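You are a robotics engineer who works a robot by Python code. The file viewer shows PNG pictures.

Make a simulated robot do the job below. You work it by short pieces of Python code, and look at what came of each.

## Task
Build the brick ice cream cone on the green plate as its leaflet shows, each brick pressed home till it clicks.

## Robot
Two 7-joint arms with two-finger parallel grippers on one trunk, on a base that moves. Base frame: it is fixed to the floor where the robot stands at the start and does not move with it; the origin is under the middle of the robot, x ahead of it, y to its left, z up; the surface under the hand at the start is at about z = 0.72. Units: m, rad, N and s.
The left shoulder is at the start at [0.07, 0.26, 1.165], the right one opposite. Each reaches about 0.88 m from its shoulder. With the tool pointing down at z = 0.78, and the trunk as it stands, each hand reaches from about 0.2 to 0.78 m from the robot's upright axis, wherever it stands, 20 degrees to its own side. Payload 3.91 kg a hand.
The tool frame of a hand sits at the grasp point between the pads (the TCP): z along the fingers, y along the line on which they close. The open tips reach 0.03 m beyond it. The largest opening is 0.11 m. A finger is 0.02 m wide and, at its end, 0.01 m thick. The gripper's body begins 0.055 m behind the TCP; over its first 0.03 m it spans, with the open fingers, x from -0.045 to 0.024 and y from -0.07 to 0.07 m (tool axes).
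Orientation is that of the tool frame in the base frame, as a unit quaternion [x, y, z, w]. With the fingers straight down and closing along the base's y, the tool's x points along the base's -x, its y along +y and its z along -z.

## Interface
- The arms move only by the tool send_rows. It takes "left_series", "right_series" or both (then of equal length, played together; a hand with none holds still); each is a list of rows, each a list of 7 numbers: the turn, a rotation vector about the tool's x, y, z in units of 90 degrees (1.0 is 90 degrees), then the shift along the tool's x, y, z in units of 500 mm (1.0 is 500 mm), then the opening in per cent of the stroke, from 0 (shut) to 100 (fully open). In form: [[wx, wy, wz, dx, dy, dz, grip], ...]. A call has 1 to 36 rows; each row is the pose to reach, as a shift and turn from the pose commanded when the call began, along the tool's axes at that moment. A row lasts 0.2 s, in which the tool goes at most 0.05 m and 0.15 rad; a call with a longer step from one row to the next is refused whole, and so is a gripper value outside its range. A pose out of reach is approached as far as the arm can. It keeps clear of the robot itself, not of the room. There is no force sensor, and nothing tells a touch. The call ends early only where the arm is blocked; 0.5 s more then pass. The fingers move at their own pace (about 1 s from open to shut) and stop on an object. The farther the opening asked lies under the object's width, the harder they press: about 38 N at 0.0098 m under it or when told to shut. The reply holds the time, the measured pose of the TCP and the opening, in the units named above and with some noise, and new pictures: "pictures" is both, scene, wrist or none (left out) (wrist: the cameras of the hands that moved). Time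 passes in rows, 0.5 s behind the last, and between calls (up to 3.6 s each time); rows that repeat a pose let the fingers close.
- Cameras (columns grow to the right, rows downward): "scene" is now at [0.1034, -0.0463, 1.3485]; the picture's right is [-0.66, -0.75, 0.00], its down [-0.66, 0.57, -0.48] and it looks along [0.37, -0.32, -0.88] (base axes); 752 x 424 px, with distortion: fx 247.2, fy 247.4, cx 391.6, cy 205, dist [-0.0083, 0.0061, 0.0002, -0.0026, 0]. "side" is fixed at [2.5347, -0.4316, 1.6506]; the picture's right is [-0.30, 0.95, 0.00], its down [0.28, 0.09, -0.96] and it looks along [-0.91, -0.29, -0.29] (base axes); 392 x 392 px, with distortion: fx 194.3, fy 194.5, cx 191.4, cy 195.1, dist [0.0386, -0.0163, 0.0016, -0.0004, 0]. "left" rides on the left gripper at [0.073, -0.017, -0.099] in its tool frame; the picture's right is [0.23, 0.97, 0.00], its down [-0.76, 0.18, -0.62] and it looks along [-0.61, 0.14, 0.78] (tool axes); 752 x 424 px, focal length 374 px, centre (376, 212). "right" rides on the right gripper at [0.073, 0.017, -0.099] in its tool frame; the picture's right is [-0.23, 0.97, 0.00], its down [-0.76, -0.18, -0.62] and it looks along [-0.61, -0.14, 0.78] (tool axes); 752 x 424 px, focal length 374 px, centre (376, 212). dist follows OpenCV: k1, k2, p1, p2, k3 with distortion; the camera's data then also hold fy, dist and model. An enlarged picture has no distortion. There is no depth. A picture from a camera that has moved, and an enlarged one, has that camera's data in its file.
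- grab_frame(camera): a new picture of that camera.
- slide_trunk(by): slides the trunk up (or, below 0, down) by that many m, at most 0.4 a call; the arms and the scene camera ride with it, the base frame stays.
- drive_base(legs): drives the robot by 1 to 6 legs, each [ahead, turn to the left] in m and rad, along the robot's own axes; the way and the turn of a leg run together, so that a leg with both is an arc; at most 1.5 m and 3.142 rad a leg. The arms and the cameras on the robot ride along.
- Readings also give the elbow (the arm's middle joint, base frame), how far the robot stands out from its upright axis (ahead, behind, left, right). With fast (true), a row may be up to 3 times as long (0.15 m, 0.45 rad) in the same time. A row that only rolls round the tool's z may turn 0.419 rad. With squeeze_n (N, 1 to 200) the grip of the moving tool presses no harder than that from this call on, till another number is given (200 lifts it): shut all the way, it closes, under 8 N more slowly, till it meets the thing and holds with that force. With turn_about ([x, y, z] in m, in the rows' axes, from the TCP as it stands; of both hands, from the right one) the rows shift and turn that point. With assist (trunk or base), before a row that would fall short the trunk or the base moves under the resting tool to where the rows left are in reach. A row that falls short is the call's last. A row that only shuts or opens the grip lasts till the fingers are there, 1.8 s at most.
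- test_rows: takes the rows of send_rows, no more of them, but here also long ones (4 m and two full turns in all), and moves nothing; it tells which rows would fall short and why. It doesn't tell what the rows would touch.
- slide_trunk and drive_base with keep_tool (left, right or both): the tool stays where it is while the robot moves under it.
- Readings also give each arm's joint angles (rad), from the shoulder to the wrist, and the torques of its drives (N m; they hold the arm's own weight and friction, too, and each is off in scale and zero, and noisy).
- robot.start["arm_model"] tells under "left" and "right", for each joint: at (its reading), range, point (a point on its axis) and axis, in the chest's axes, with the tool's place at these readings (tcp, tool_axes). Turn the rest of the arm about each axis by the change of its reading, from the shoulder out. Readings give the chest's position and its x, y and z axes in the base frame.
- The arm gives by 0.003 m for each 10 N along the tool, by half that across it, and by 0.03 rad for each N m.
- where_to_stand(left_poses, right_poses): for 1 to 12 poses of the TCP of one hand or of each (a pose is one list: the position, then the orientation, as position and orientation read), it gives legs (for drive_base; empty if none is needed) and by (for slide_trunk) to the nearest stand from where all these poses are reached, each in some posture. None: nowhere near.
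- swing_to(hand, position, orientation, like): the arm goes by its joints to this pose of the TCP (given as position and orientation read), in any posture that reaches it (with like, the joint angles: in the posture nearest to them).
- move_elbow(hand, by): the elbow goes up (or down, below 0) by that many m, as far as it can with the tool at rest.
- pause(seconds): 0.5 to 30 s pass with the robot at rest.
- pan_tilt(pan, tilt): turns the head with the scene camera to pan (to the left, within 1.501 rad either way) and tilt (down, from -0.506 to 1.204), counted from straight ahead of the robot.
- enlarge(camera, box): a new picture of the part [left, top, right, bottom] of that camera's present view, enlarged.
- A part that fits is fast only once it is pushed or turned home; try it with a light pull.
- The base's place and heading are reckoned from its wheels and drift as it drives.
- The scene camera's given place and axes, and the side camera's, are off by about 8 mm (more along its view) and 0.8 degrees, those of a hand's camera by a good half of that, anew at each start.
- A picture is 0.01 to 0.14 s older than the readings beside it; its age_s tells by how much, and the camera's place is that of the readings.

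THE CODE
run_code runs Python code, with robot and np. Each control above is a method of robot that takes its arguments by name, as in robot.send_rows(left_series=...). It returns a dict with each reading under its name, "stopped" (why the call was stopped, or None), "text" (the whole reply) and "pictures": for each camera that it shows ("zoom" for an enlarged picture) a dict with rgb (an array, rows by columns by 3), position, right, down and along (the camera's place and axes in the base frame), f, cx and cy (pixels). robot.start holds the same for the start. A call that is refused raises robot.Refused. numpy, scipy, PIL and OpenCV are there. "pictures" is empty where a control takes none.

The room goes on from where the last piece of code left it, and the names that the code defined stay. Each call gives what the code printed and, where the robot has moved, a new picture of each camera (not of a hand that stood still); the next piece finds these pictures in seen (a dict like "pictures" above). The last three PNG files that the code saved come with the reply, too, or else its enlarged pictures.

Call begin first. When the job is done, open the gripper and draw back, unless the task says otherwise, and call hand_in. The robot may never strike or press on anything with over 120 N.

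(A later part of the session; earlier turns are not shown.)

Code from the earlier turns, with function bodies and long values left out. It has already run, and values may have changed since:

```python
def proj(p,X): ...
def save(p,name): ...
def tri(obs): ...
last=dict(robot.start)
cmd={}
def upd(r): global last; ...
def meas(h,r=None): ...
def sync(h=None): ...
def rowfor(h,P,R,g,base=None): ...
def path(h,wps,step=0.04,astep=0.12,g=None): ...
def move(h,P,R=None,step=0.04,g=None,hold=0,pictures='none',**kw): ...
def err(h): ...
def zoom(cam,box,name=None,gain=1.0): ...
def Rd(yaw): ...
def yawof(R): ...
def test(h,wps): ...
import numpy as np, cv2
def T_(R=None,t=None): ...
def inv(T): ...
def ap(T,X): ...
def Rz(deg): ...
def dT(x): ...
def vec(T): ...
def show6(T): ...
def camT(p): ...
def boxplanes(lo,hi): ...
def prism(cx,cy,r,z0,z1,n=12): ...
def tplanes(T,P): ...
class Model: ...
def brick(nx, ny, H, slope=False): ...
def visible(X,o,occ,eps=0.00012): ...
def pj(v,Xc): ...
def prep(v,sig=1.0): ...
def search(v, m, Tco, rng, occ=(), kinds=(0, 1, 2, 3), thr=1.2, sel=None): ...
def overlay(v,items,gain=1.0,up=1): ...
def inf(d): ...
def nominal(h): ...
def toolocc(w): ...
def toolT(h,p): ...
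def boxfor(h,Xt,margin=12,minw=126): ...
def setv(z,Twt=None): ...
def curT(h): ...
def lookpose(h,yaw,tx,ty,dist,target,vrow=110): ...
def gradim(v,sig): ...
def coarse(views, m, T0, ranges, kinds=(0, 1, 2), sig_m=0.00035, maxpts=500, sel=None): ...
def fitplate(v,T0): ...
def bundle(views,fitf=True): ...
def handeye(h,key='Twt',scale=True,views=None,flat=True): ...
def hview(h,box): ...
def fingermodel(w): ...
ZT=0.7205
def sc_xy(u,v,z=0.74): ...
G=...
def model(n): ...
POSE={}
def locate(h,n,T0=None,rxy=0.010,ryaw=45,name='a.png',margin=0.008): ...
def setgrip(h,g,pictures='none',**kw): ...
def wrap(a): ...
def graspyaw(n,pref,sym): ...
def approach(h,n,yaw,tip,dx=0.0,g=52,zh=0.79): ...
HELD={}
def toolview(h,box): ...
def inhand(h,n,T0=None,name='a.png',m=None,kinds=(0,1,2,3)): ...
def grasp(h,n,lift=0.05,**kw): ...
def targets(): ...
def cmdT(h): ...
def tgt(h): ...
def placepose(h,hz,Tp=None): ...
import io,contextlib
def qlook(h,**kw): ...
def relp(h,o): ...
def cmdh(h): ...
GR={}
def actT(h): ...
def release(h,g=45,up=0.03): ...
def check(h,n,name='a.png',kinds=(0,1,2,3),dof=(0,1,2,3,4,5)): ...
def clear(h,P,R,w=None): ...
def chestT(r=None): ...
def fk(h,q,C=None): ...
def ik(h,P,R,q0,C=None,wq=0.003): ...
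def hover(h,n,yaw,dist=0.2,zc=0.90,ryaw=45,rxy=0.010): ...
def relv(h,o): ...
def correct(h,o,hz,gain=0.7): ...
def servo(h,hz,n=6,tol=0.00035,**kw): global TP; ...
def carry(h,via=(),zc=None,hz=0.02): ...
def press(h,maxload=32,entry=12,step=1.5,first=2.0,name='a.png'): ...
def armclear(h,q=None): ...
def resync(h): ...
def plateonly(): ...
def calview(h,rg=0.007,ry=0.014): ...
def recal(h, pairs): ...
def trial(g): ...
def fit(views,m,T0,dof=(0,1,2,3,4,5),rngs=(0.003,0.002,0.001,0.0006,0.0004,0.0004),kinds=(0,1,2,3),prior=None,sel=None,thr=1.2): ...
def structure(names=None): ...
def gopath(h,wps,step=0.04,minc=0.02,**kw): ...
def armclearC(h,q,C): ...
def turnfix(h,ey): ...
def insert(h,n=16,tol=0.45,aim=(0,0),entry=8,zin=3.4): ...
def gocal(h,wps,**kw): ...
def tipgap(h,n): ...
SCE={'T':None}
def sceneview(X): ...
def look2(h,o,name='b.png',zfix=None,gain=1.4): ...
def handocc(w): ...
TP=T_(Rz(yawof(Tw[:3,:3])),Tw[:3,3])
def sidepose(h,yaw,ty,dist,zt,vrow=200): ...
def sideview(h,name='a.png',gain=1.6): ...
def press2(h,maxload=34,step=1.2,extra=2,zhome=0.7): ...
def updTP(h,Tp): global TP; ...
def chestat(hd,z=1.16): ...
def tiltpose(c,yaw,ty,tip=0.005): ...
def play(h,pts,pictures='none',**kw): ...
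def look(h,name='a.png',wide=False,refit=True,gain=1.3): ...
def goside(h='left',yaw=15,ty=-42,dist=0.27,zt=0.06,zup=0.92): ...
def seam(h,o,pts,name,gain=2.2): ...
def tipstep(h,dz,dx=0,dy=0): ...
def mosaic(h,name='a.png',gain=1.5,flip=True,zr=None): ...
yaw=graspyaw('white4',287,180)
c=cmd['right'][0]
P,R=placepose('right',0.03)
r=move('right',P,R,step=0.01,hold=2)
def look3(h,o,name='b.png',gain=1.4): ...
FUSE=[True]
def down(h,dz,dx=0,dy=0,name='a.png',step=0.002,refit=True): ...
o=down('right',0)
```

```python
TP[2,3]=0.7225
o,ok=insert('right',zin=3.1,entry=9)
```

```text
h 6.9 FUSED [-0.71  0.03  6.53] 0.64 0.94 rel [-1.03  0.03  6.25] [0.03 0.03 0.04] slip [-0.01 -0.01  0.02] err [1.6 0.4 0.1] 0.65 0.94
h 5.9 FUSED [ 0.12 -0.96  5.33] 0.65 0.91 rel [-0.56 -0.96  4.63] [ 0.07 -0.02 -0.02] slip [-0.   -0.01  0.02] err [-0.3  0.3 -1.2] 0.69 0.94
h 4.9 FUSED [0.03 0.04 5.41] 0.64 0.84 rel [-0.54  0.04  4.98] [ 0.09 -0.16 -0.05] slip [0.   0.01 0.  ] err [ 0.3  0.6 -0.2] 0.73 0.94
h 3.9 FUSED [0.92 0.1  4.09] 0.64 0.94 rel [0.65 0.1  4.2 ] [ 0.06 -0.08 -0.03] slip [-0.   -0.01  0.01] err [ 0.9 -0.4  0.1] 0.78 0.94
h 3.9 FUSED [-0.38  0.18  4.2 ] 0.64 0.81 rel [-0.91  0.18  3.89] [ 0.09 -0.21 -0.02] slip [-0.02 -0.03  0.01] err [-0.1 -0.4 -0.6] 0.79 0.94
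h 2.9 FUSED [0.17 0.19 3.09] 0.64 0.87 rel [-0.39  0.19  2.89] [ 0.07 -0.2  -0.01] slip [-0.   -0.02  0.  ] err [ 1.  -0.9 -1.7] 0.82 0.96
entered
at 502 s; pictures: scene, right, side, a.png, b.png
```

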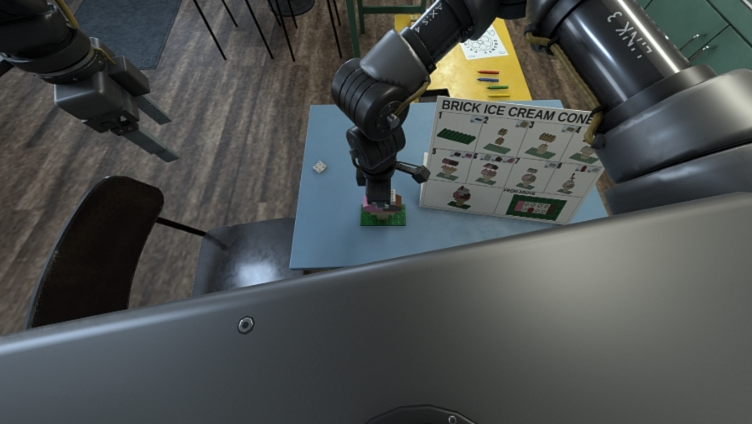

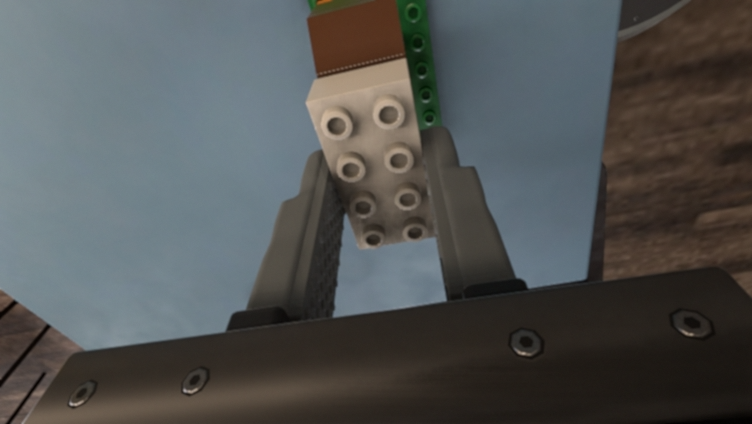

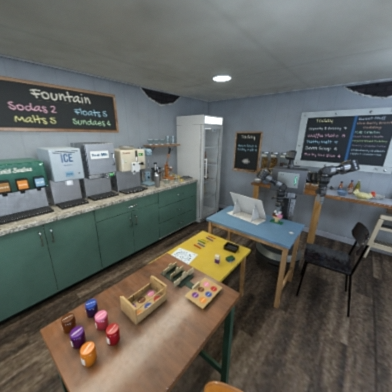

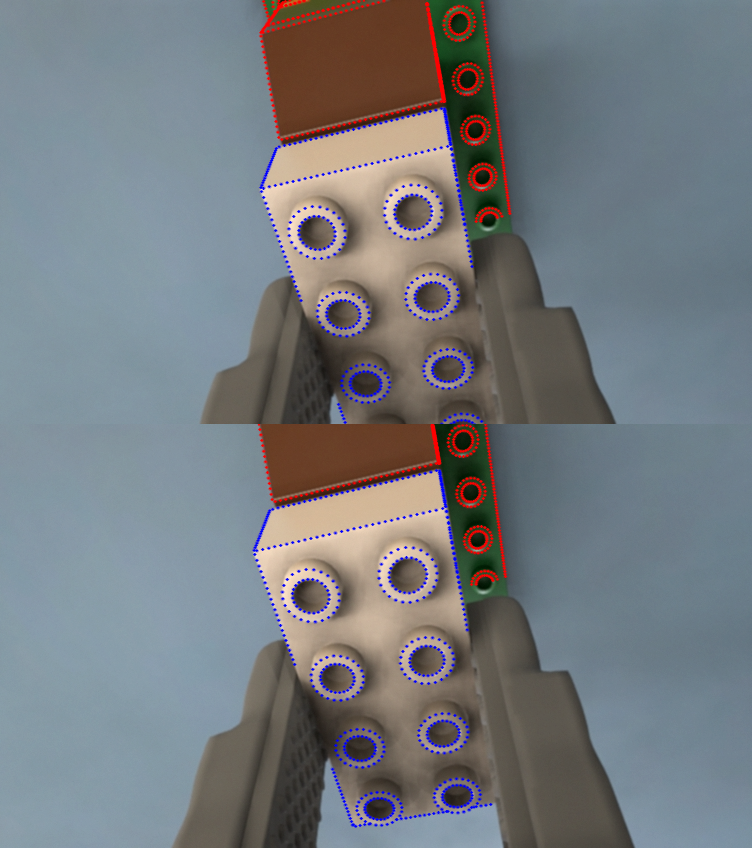

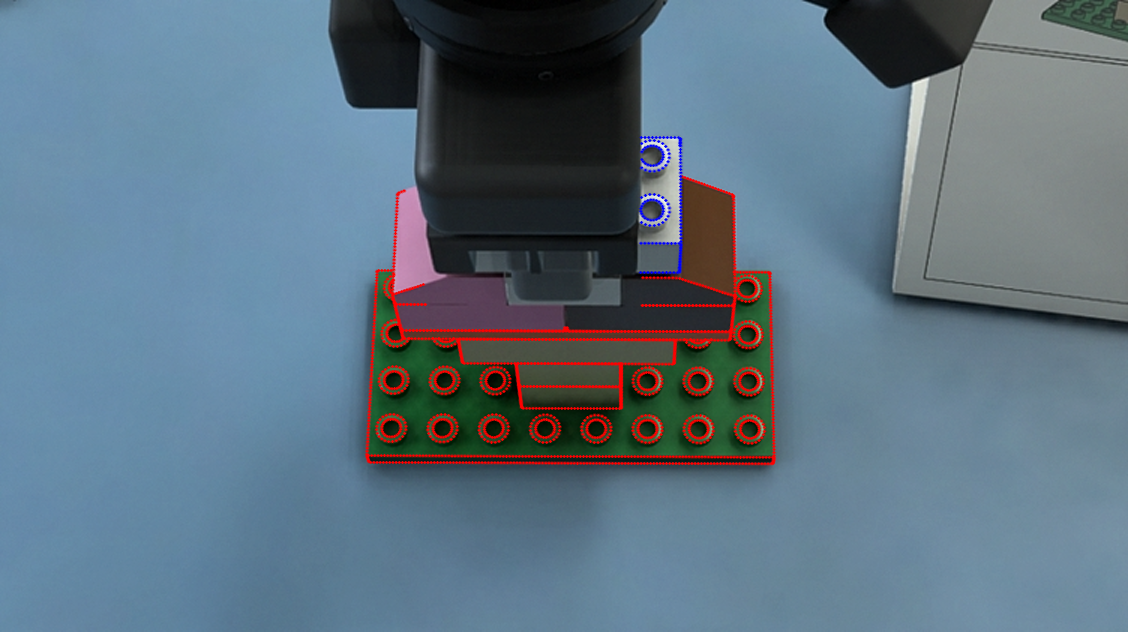

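```python
o=press2('right',maxload=43,step=1.5,extra=4,zhome=0.8)
```

```text
h 1.4 FUSED [0.2  0.43 2.17] 0.63 0.89 rel [-0.47  0.43  2.47] [ 0.04 -0.01 -0.16] slip [-0.    0.    0.01] err [ 1.1 -0.6 -0.6] 0.71 0.94
h -0.1 FUSED [0.08 0.41 2.04] 0.67 0.88 rel [-0.32  0.41  1.87] [ 0.09  0.14 -0.09] slip [-0.02 -0.02  0.01] err [ 0.7 -0.1  1.2] 0.74 0.96
h -1.6 FUSED [0.16 0.39 1.87] 0.65 0.92 rel [-0.3   0.39  1.73] [ 0.13  0.16 -0.07] slip [-0.    0.    0.01] err [ 0.7 -0.1  2.5] 0.75 0.95
h -3.1 FUSED [0.13 0.48 1.38] 0.66 0.91 rel [-0.3   0.48  1.52] [ 0.13  0.14 -0.15] slip [-0.01 -0.01  0.01] err [0.7 0.  3.8] 0.75 0.95
h -4.6 FUSED [0.17 0.54 1.13] 0.68 0.9 rel [-0.31  0.54  1.25] [ 0.14  0.1  -0.19] slip [-0.01 -0.    0.02] err [0.7 0.  5.2] 0.74 0.93
h -6.1 FUSED [0.14 0.5  0.97] 0.62 0.91 rel [-0.34  0.5   0.69] [ 0.19  0.06 -0.01] slip [-0.03 -0.04  0.02] err [ 0.3 -0.4  6.7] 0.76 0.95
h -7.6 FUSED [ 0.14  0.48 -1.26] 0.67 0.93 rel [-0.46  0.48 -1.12] [ 0.08  0.39 -0.16] slip [-0.14 -0.11  0.15] err [ 0.2 -0.3  7. ] 0.77 0.94
h -9.1 FUSED [ 0.08  0.46 -1.32] 0.7 0.89 rel [-0.54  0.46 -1.35] [ 0.07  0.43 -0.15] slip [-0.16 -0.13  0.16] err [ 0.2 -0.2  8.4] 0.74 0.94
h -10.6 FUSED [ 0.18  0.45 -1.36] 0.71 0.94 rel [-0.53  0.45 -1.29] [ 0.06  0.47 -0.19] slip [-0.17 -0.16  0.15] err [ 0.3 -0.1  9.8] 0.72 0.93
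h -12.1 FUSED [ 0.23  0.45 -1.45] 0.69 0.89 rel [-0.51  0.45 -1.19] [ 0.05  0.52 -0.22] slip [-0.17 -0.14  0.17] err [ 0.2 -0.2 11.3] 0.74 0.94
h -13.6 FUSED [ 0.34  0.44 -1.32] 0.68 0.92 rel [-0.5   0.44 -0.96] [ 0.04  0.5  -0.29] slip [-0.18 -0.16  0.16] err [ 0.3 -0.3 12.8] 0.76 0.93
home, load 41
at 510 s; pictures: scene, right, side, a.png, b.png
```

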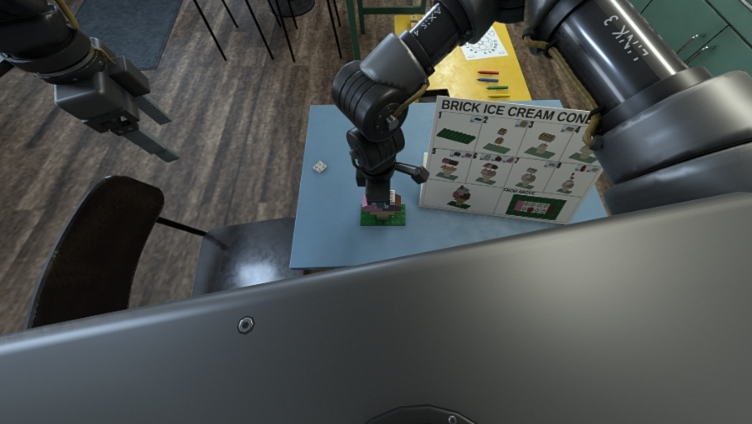

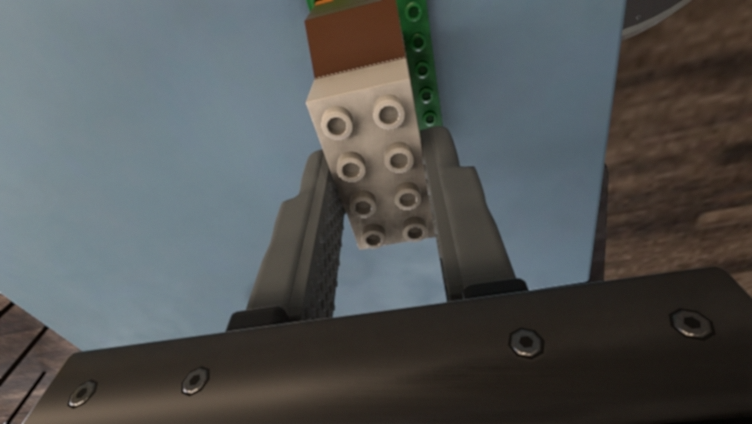

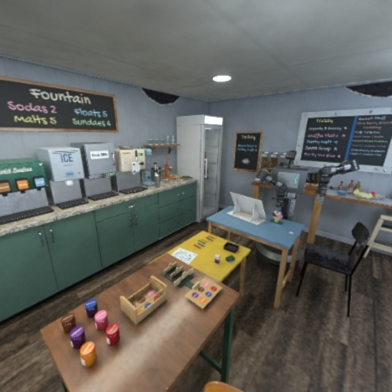

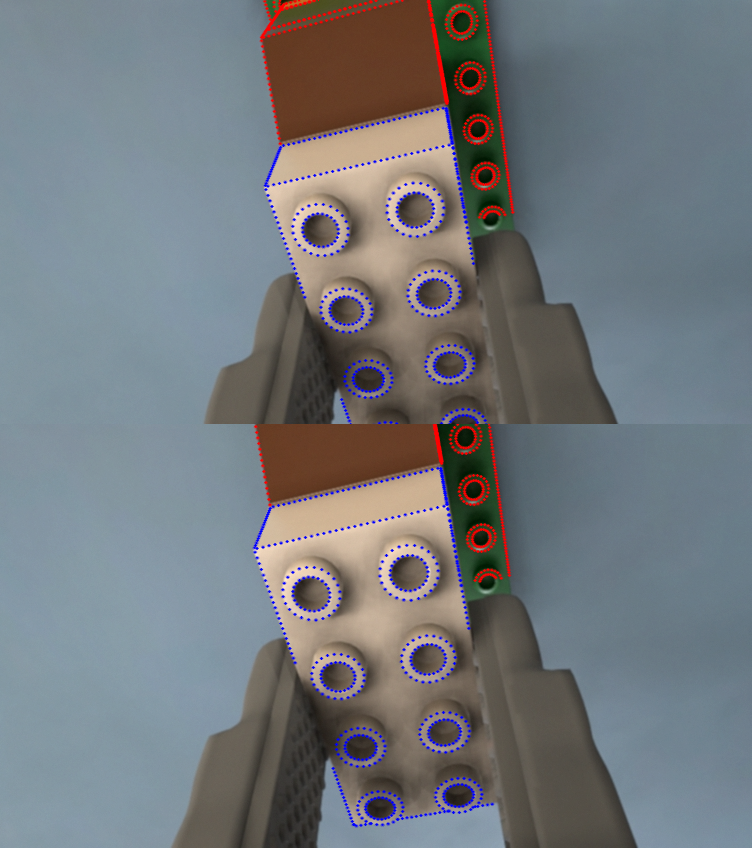

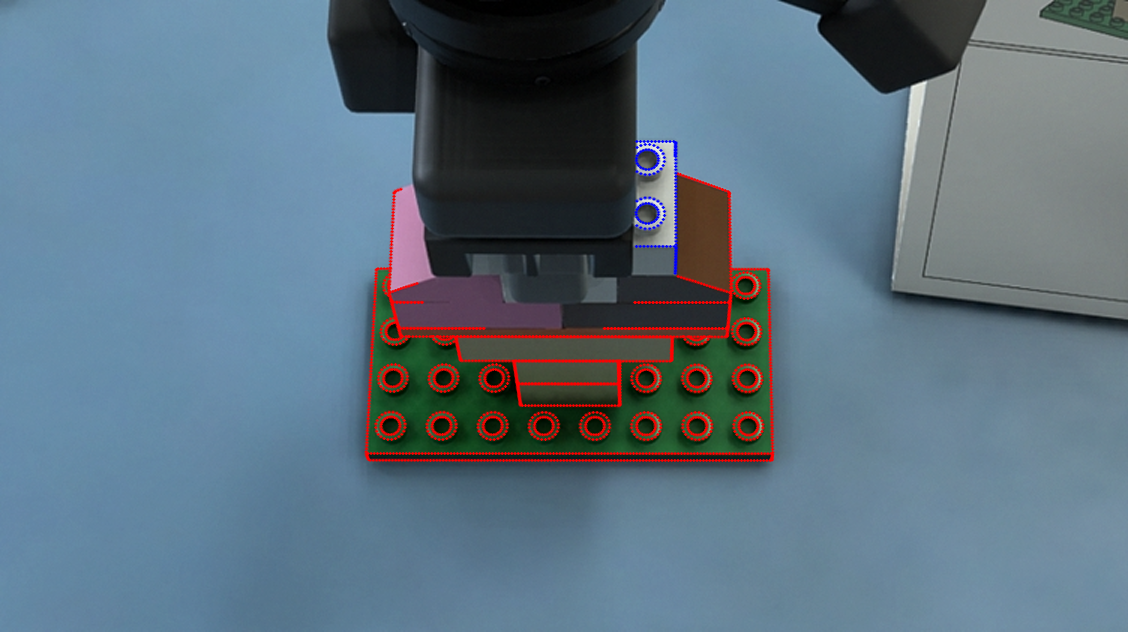

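```python
FUSE[0]=False
release('right',g=60,up=0.025)
o,vz,Tp=check('right','white4',name='b.png'); updTP('right',Tp); TP[2,3]=0.7208
r=gopath('right',[([0.34,-0.125,0.96],Rd(243)),([0.29,-0.17,1.06],Rd(230)),([0.22,-0.40,1.08],Rd(220))],step=0.035)
sync('left')
P,R=sidepose('left',-5,-42,0.25,0.092)
r=gocal('left',[([0.52,0.05,1.0],Rd(50)),([0.5,-0.06,0.95],Rd(5)),(P+[0,0,0.04],R),(P,R)],step=0.035)
im=mosaic('left',gain=1.3,zr=(0.0,0.14))
```

```text
white4 free fit [-0.15  0.06 -0.23  0.09  0.37  0.02] 0.95 | z only -0.16 0.95 | plate [ 352.04 -115.48  721.25    0.02   -0.33 -115.  ] 0.81
Traceback (most recent call last):
  File "code105", line 5, in <module>
    r=gopath('right',[([0.34,-0.125,0.96],Rd(243)),([0.29,-0.17,1.06],Rd(230)),([0.22,-0.40,1.08],Rd(220))],step=0.035)
  File "code44", line 13, in gopath
    assert mc>minc and 'every row' in t,(mc,t)
           ^^^^^^^^^^^^^^^^^^^^^^^^^^^^
AssertionError: (np.float64(0.10458496830056714), 'right hand would fall short: row 3 (row 3: joint 3, 4 at its end (1 is at the shoulder); short by 0.187 m and 0.14 rad; the last pose is in reach with the trunk moved by -0.1 m; with assist the robot looks for a place from which the rows are in reach)')
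at 513 s; pictures: scene, right, side, b.png
```

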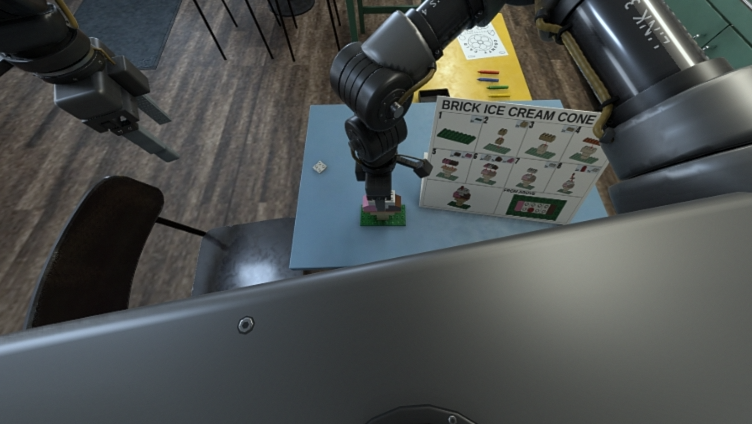

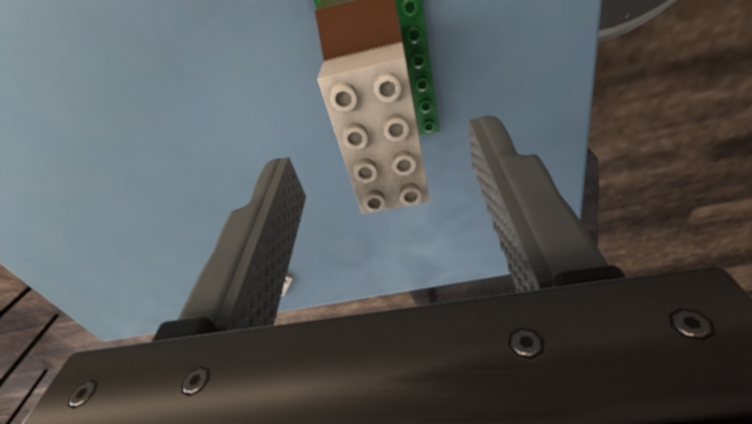

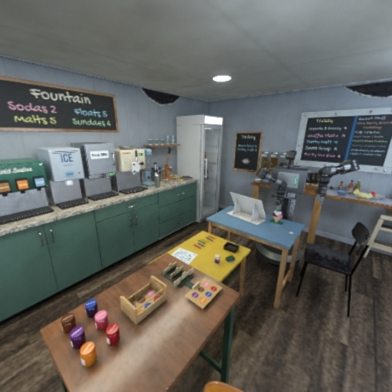

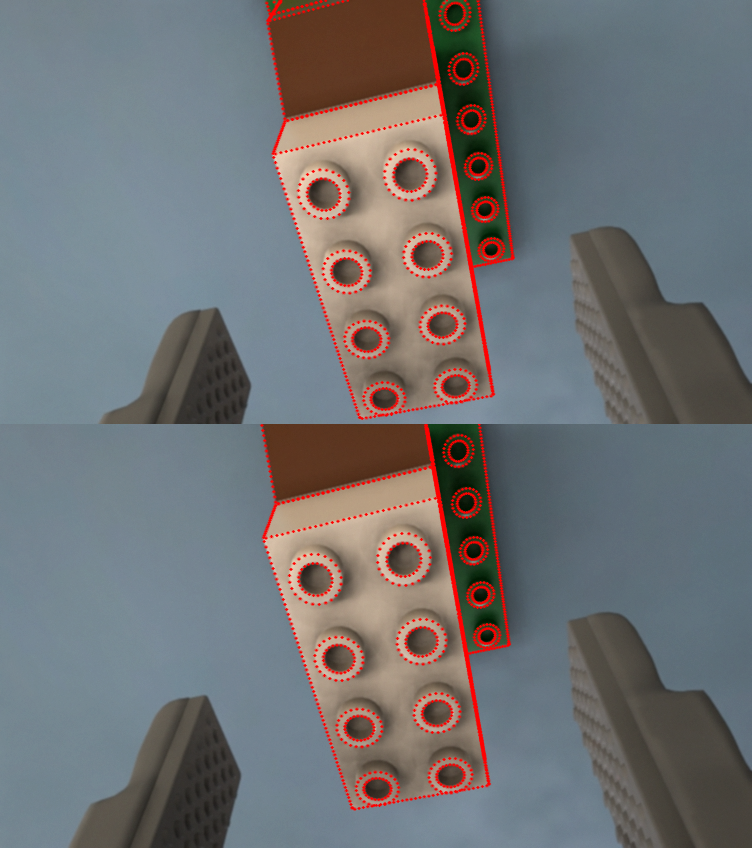

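```python
r=gopath('right',[([0.35,-0.12,0.96],Rd(243)),([0.36,-0.18,1.08],Rd(235)),([0.32,-0.46,1.10],Rd(220))],step=0.035)
sync('left')
P,R=sidepose('left',-5,-42,0.25,0.092)
r=gocal('left',[([0.52,0.05,1.0],Rd(50)),([0.5,-0.06,0.95],Rd(5)),(P+[0,0,0.04],R),(P,R)],step=0.035)
im=mosaic('left',gain=1.3,zr=(0.0,0.14))
```

```text
clear 0.073 arm 0.188 [2.464, 0.887, -2.222, 2.155, -1.354, 0.483, 1.768] [0.1071, -0.5828, 1.3876] [-2.8  1.8 -2.3]
clear 0.302 arm 0.325 [2.065, 0.384, -2.082, 1.943, -1.119, 0.311, 1.065] [0.4772, 0.2688, 1.3545] [ 0.  -1.8  1.1]
clear 0.165 arm 0.205 [1.97, 0.075, -2.135, 1.752, -0.983, 0.302, 0.421] [0.4775, 0.1485, 1.3295] [ 0.9 -1.5  1.8]
clear 0.105 arm 0.149 [1.667, -0.208, -2.403, 1.011, -0.923, 1.227, -0.101] [0.4629, 0.0504, 1.2087] [-0.4 -1.4  1.1]
clear 0.105 arm 0.15 [1.581, -0.239, -2.468, 0.923, -0.878, 1.23, -0.112] [0.4594, 0.0431, 1.176] [ 1.2 -0.5  1.5]
recal [-0.26  1.13 -1.41  0.04  0.09 -0.13]
at 525 s; pictures: scene, right, left, side, a.png
```

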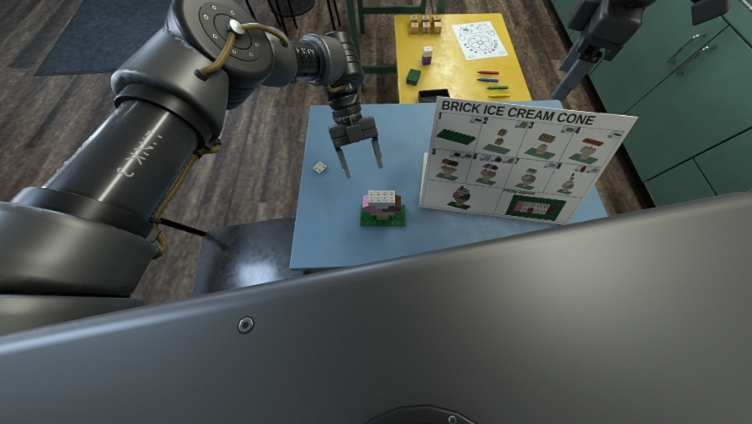

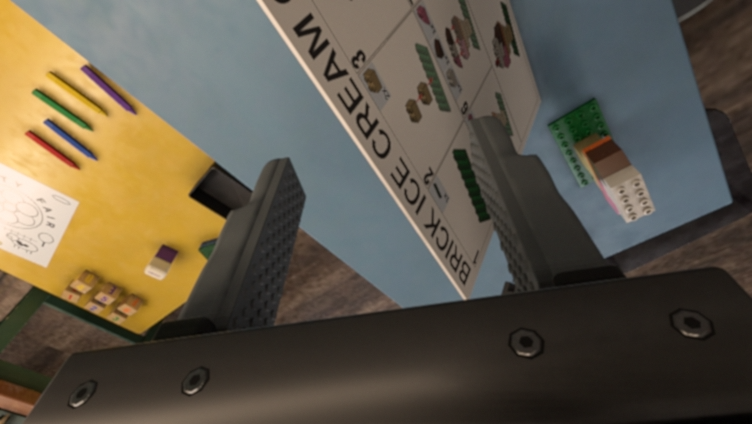

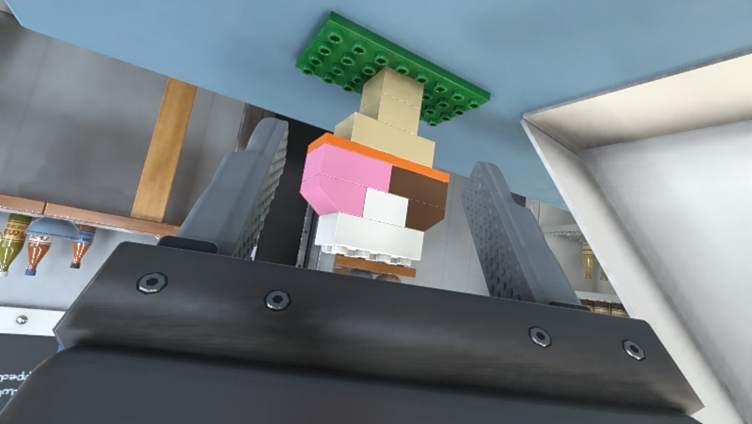

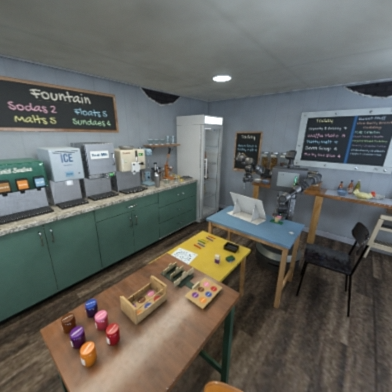

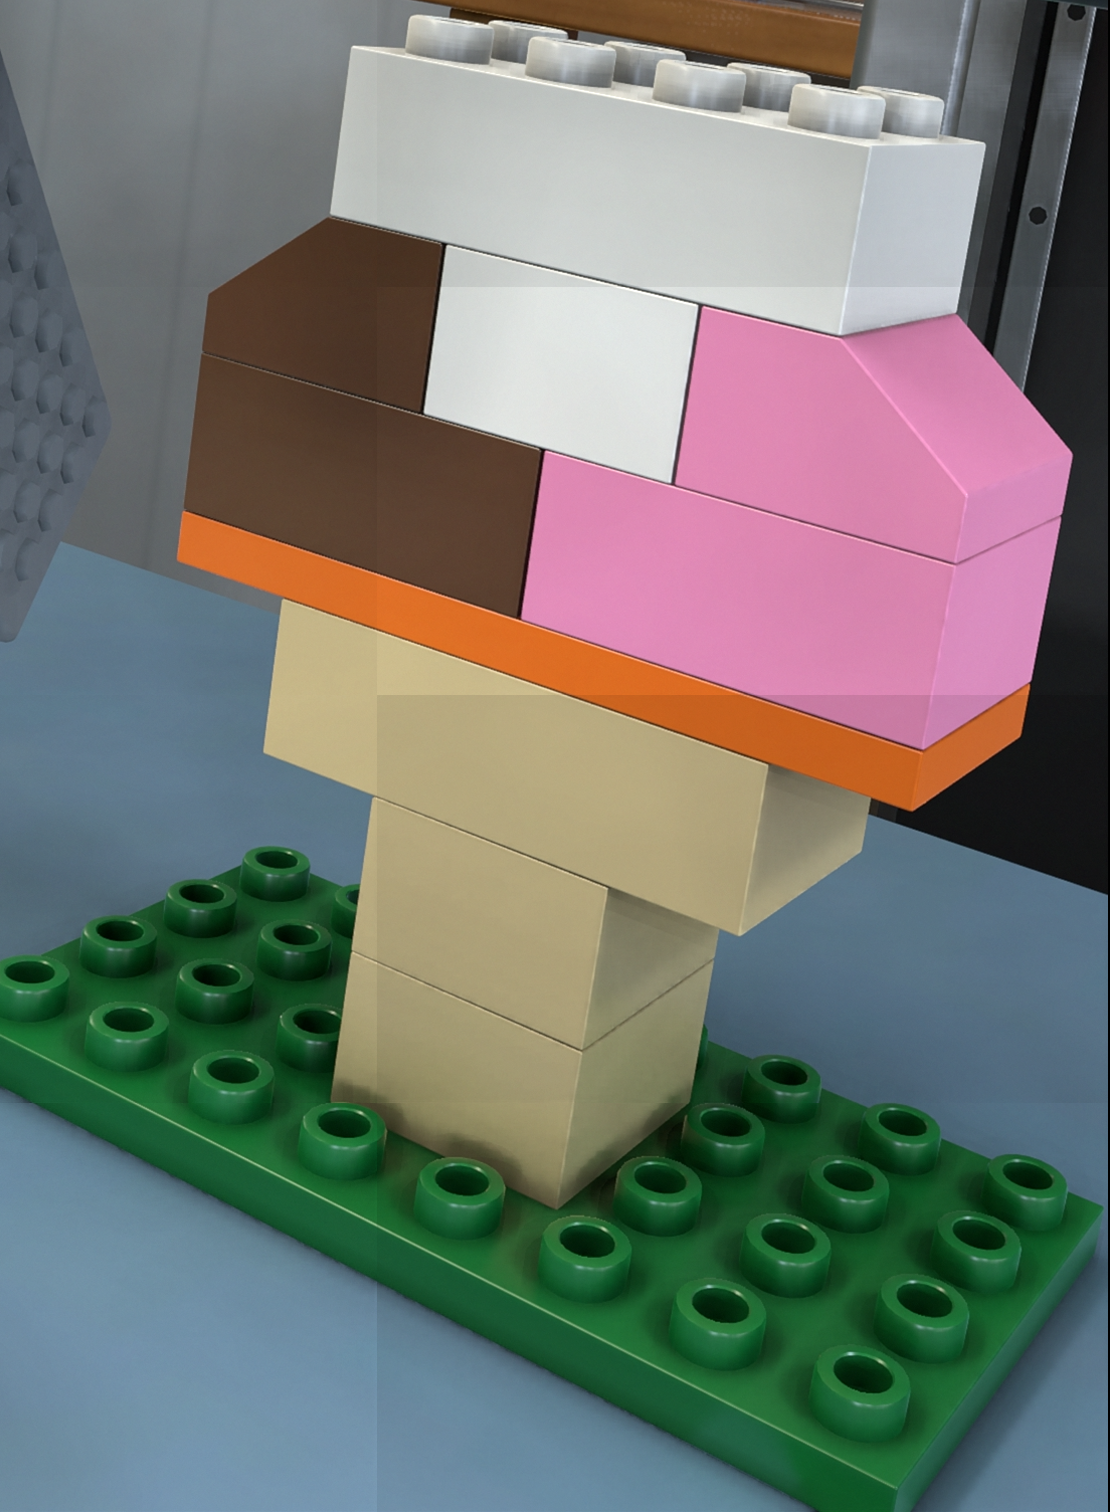

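```python
POSE['wplate']=T_(Rz(65),np.r_[G['wplate']+[0.002,0.003],ZT])
P,R=lookpose('left',65,0,0,0.2,POSE['wplate'][:3,3]+[0,0,0.006])
r=gopath('left',[(cmd['left'][0]+[0.03,0,0.04],None),([0.56,-0.03,0.88],Rd(45)),(P+[0,0,0.04],R),(P,R)],step=0.03)
v,T=locate('left','wplate',ryaw=45)
yaw=graspyaw('wplate',65,90)
r=approach('left','wplate',yaw,0.003,g=48)
for i in range(4):
    g=tipgap('left','wplate'); print(g,err('left')[0])
    if g[2]<31.6: break
    move('left',cmd['left'][0]-[0,0,min(0.001,(g[2]-31.0)/1000)],hold=2)
```

```text
clear 0.113 arm 0.258 [1.566, 0.194, -2.086, 1.365, -1.059, 0.096, 1.007] [0.5074, 0.1882, 1.1791] [-0.1  0.2 -1.5]
wplate [578.77  -4.99 721.08   0.     0.    25.86] -> [578.71  -5.23 720.5 ] {'n': 277, 'rms': 0.038, 'frac': 0.95, 'sd': array([0.16, 0.19, 0.59, 0.  , 0.  , 0.13]), 'q': array([ 0.01, -0.05,  0.04, -0.  ])} score 0.9
wplate [577.99  -4.95 720.99   0.     0.    25.9 ] -> [577.81  -5.1  720.5 ] {'n': 279, 'rms': 0.038, 'frac': 0.97, 'sd': array([0.25, 0.07, 0.54, 0.  , 0.  , 0.13]), 'q': array([-0.  , -0.02,  0.06,  0.02])} score 0.91
wplate [578.31  -4.56 720.37   0.     0.    25.85] -> [578.37  -4.51 720.5 ] {'n': 278, 'rms': 0.039, 'frac': 0.92, 'sd': array([0.26, 0.08, 0.45, 0.  , 0.  , 0.14]), 'q': array([ 0.  , -0.02,  0.06,  0.01])} score 0.89
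brick in tool [ 0.69 -0.27 33.13  0.    0.    0.  ] err (array([ 1.2902,  0.3995, -0.8   ]), array([-0.0514,  0.2233, -0.1376]))
[ 0.7  -0.28 33.14] [ 1.2902  0.3995 -0.8   ]
[ 1.   -0.55 31.72] [-0.5098 -1.1005  0.7   ]
[ 0.92 -0.56 31.75] [-0.5098 -1.0005  1.52  ]
[ 0.87 -0.69 30.58] [-0.8098 -1.5005  0.67  ]
at 535 s; pictures: scene, left, side, a.png, b.png
```

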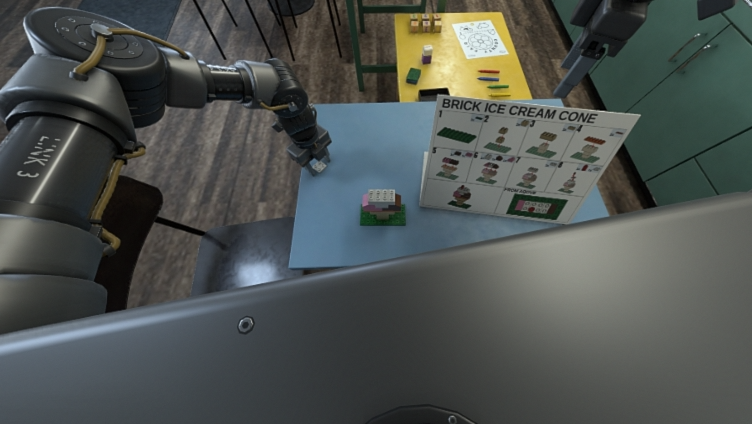

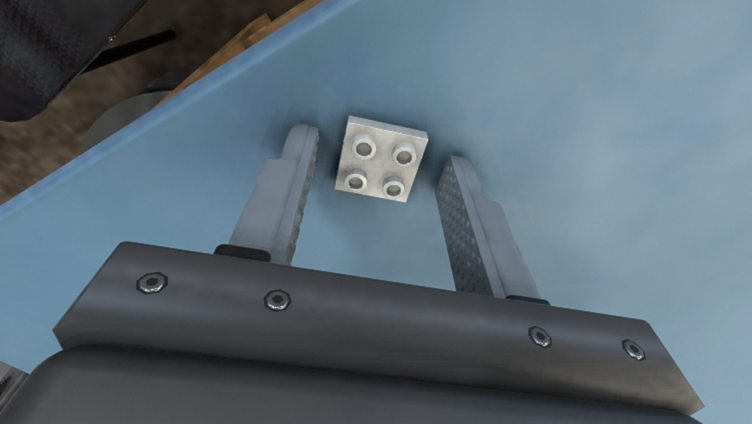

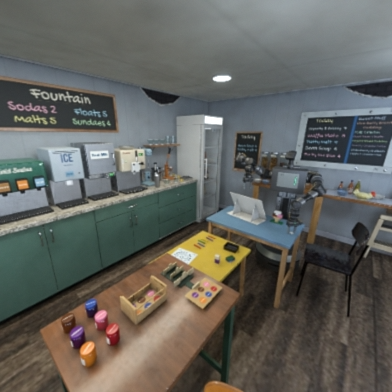

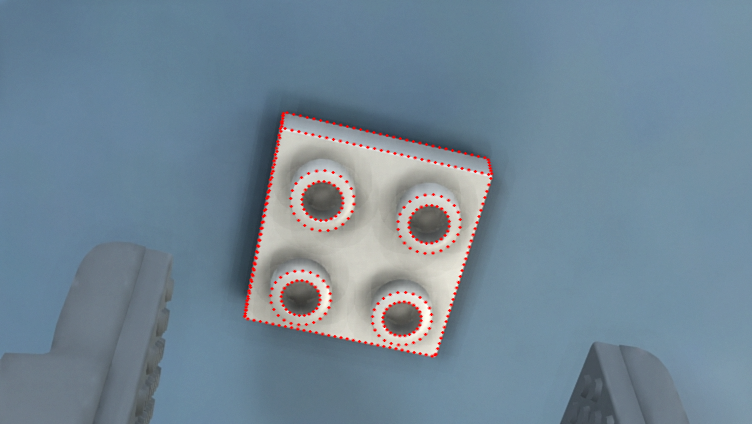

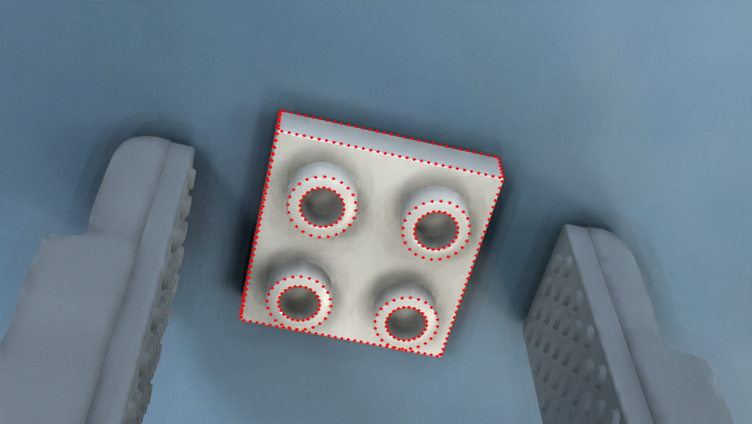

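```python
v=grasp('left','wplate')
P,R=placepose('left',0.025); print(P,yawof(R))
c=cmd['left'][0]
r=gopath('left',[([c[0],c[1],0.88],None),([0.47,-0.05,0.93],Rd(50)),(P+[0,0,0.02],R)],step=0.03)
r=move('left',P,R,step=0.01,hold=2)
o=servo('left',0.02,n=1,wide=True,tol=0.0012)
o=servo('left',0.006,n=2,tol=0.0007)
```

```text
width 0.0307
in hand [ 0.6   0.29 30.79 -0.21 -0.14 -0.23] {'n': 257, 'rms': 0.05, 'frac': 0.95, 'sd': array([0.3 , 0.13, 0.47, 0.51, 0.34, 0.25]), 'q': array([ 0.02, -0.01, -0.02,  0.08])} w 0.0307
[ 0.3515 -0.1159  0.9046] 64.77033921318916
clear 0.121 arm 0.163 [1.831, -0.12, -1.864, 1.984, -1.171, 0.108, 1.892] [0.4629, 0.0738, 1.2766] [0.4 2.  2.5]
servo [-2.37  1.13 24.47] [ 0.23 -0.43  0.2 ] pl [ 350.41 -116.21  721.52    0.36    0.23 -115.2 ] 0.69 0.95
servo [-0.23  0.02 20.15] [ 0.17 -0.37  0.31] pl [ 350.97 -116.16  719.47    0.38    0.21 -115.33] 0.63 0.95
servo [-0.24  0.01 20.18] [ 0.16 -0.36  0.3 ] pl [ 350.94 -116.16  719.47    0.37    0.21 -115.31] 0.64 0.94
servo [ 0.39 -0.5   7.58] [ 0.15 -0.38 -0.24] pl [ 351.32 -116.46  719.81    0.39    0.19 -115.09] 0.67 0.95
servo [-0.43 -0.23  6.16] [ 0.15 -0.35 -0.24] pl [ 351.12 -117.1   719.58    0.37    0.17 -114.86] 0.67 0.95
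at 544 s; pictures: scene, left, side, a.png
```

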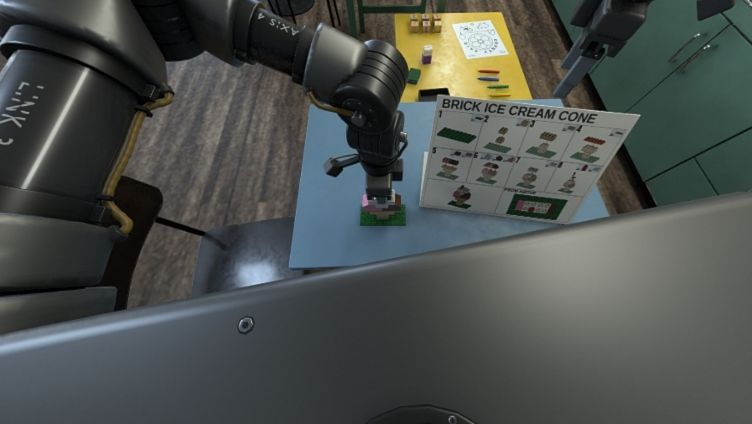

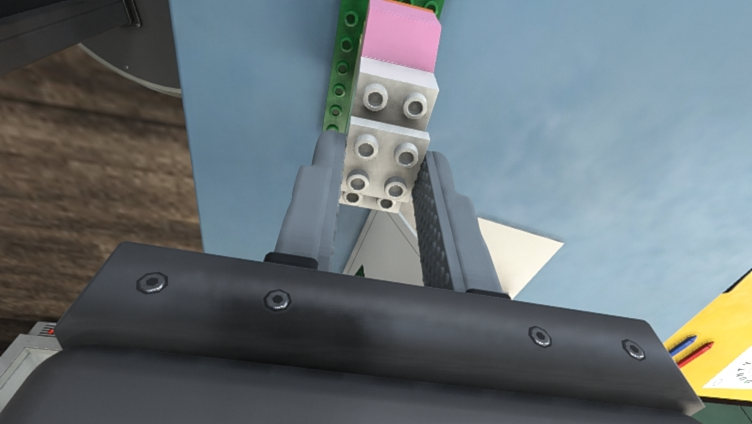

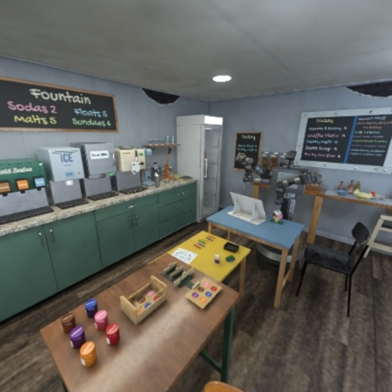

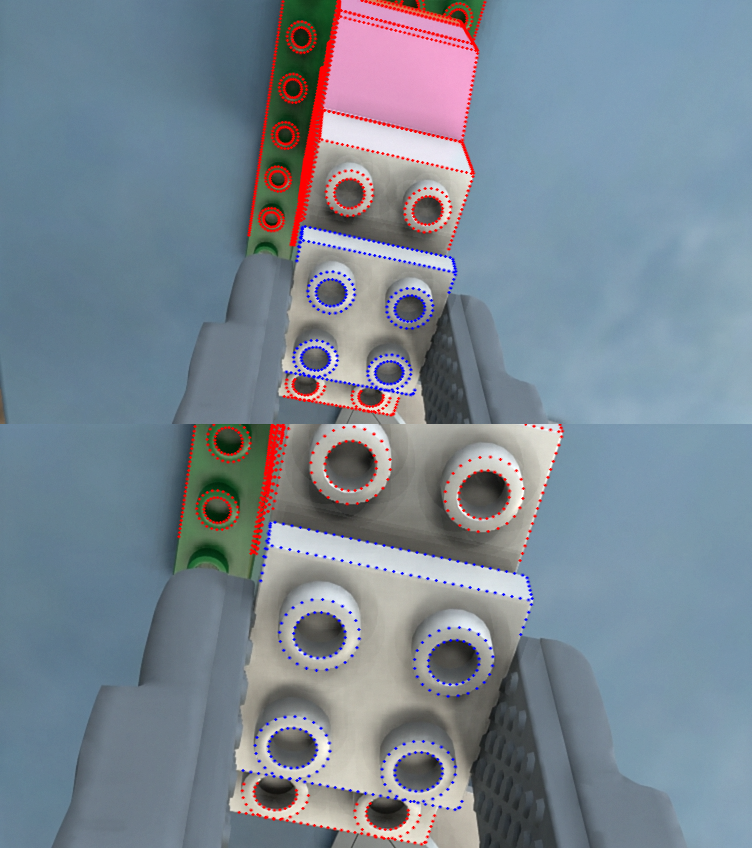

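```python
import inspect
o,ok=insert('left',zin=3.3); print(ok)
```

```text
h 6.2  rel [-0.1  -0.06  5.99] [ 0.17 -0.38 -0.23] slip [ 0.   -0.    0.02] err [-1.   0.8  0.5] 0.67 0.94
h 5.2  rel [1.11 0.23 4.79] [ 0.15 -0.36 -0.21] slip [0.01 0.03 0.01] err [-0.1 -0.1  0.4] 0.64 0.96
h 4.7  rel [0.06 0.32 3.7 ] [ 0.12 -0.31 -0.22] slip [ 0.03  0.03 -0.05] err [-0.9 -0.5  0. ] 0.66 0.97
h 3.7  rel [0.21 0.03 3.07] [ 0.11 -0.33  0.11] slip [ 0.03  0.04 -0.02] err [-0.6 -1.7  0.6] 0.68 0.96
entered
True
at 547 s; pictures: scene, left, side, a.png
```

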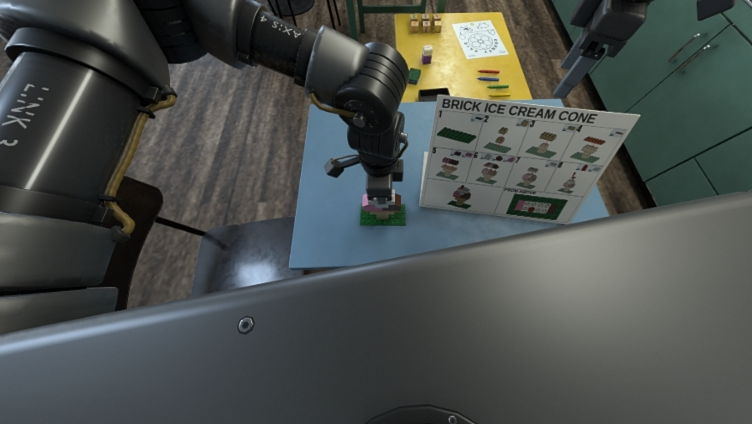

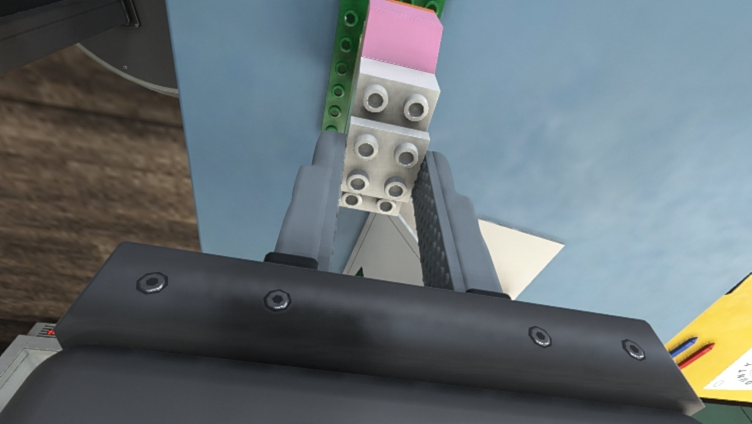

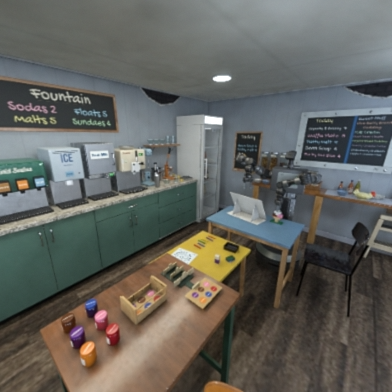

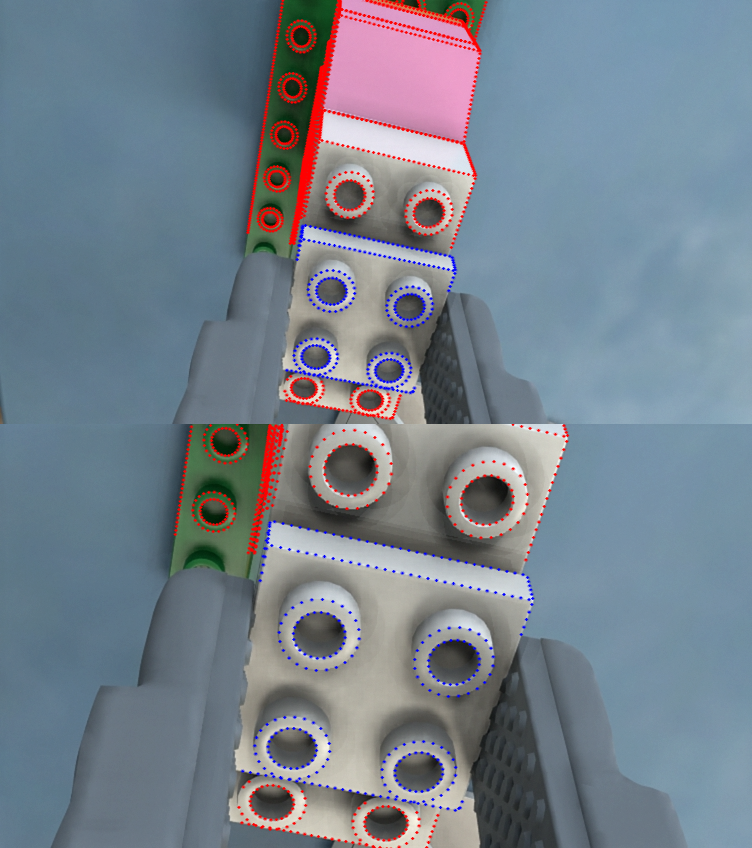

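```python
o=press2('left',maxload=28,extra=3)
```

```text
h 2.5  rel [0.23 0.06 2.96] [ 0.17 -0.35  0.11] slip [0.01 0.   0.  ] err [-0.6 -1.8  1.7] 0.68 0.97
h 1.3  rel [0.23 0.07 2.51] [ 0.2  -0.33  0.15] slip [ 0.02  0.02 -0.01] err [-0.8 -0.7  2. ] 0.67 0.96
h 0.1  rel [0.22 0.07 2.51] [ 0.22 -0.32  0.15] slip [ 0.02  0.03 -0.01] err [-0.8 -0.7  3.2] 0.67 0.96
h -1.1  rel [0.2  0.05 1.3 ] [ 0.25 -0.48  0.43] slip [0.01 0.01 0.05] err [-0.3 -1.   2.8] 0.69 0.97
h -2.3  rel [0.23 0.06 0.02] [ 0.28 -0.46  0.47] slip [-0.01 -0.01  0.07] err [-0.4 -1.8  3.5] 0.7 0.97
h -3.5  rel [ 0.25  0.08 -0.28] [ 0.31 -0.33  0.47] slip [-0.01 -0.01  0.03] err [-0.7 -1.7  4.4] 0.71 0.95
h -4.7  rel [ 0.22  0.07 -0.27] [ 0.3  -0.23  0.48] slip [-0.  0.  0.] err [-0.6 -1.8  5.6] 0.71 0.96
h -5.9  rel [ 0.24  0.07 -0.33] [ 0.3  -0.12  0.47] slip [-0.01  0.   -0.01] err [-0.7 -1.8  6.7] 0.7 0.96
home, load 19
at 552 s; pictures: scene, left, side, a.png
```

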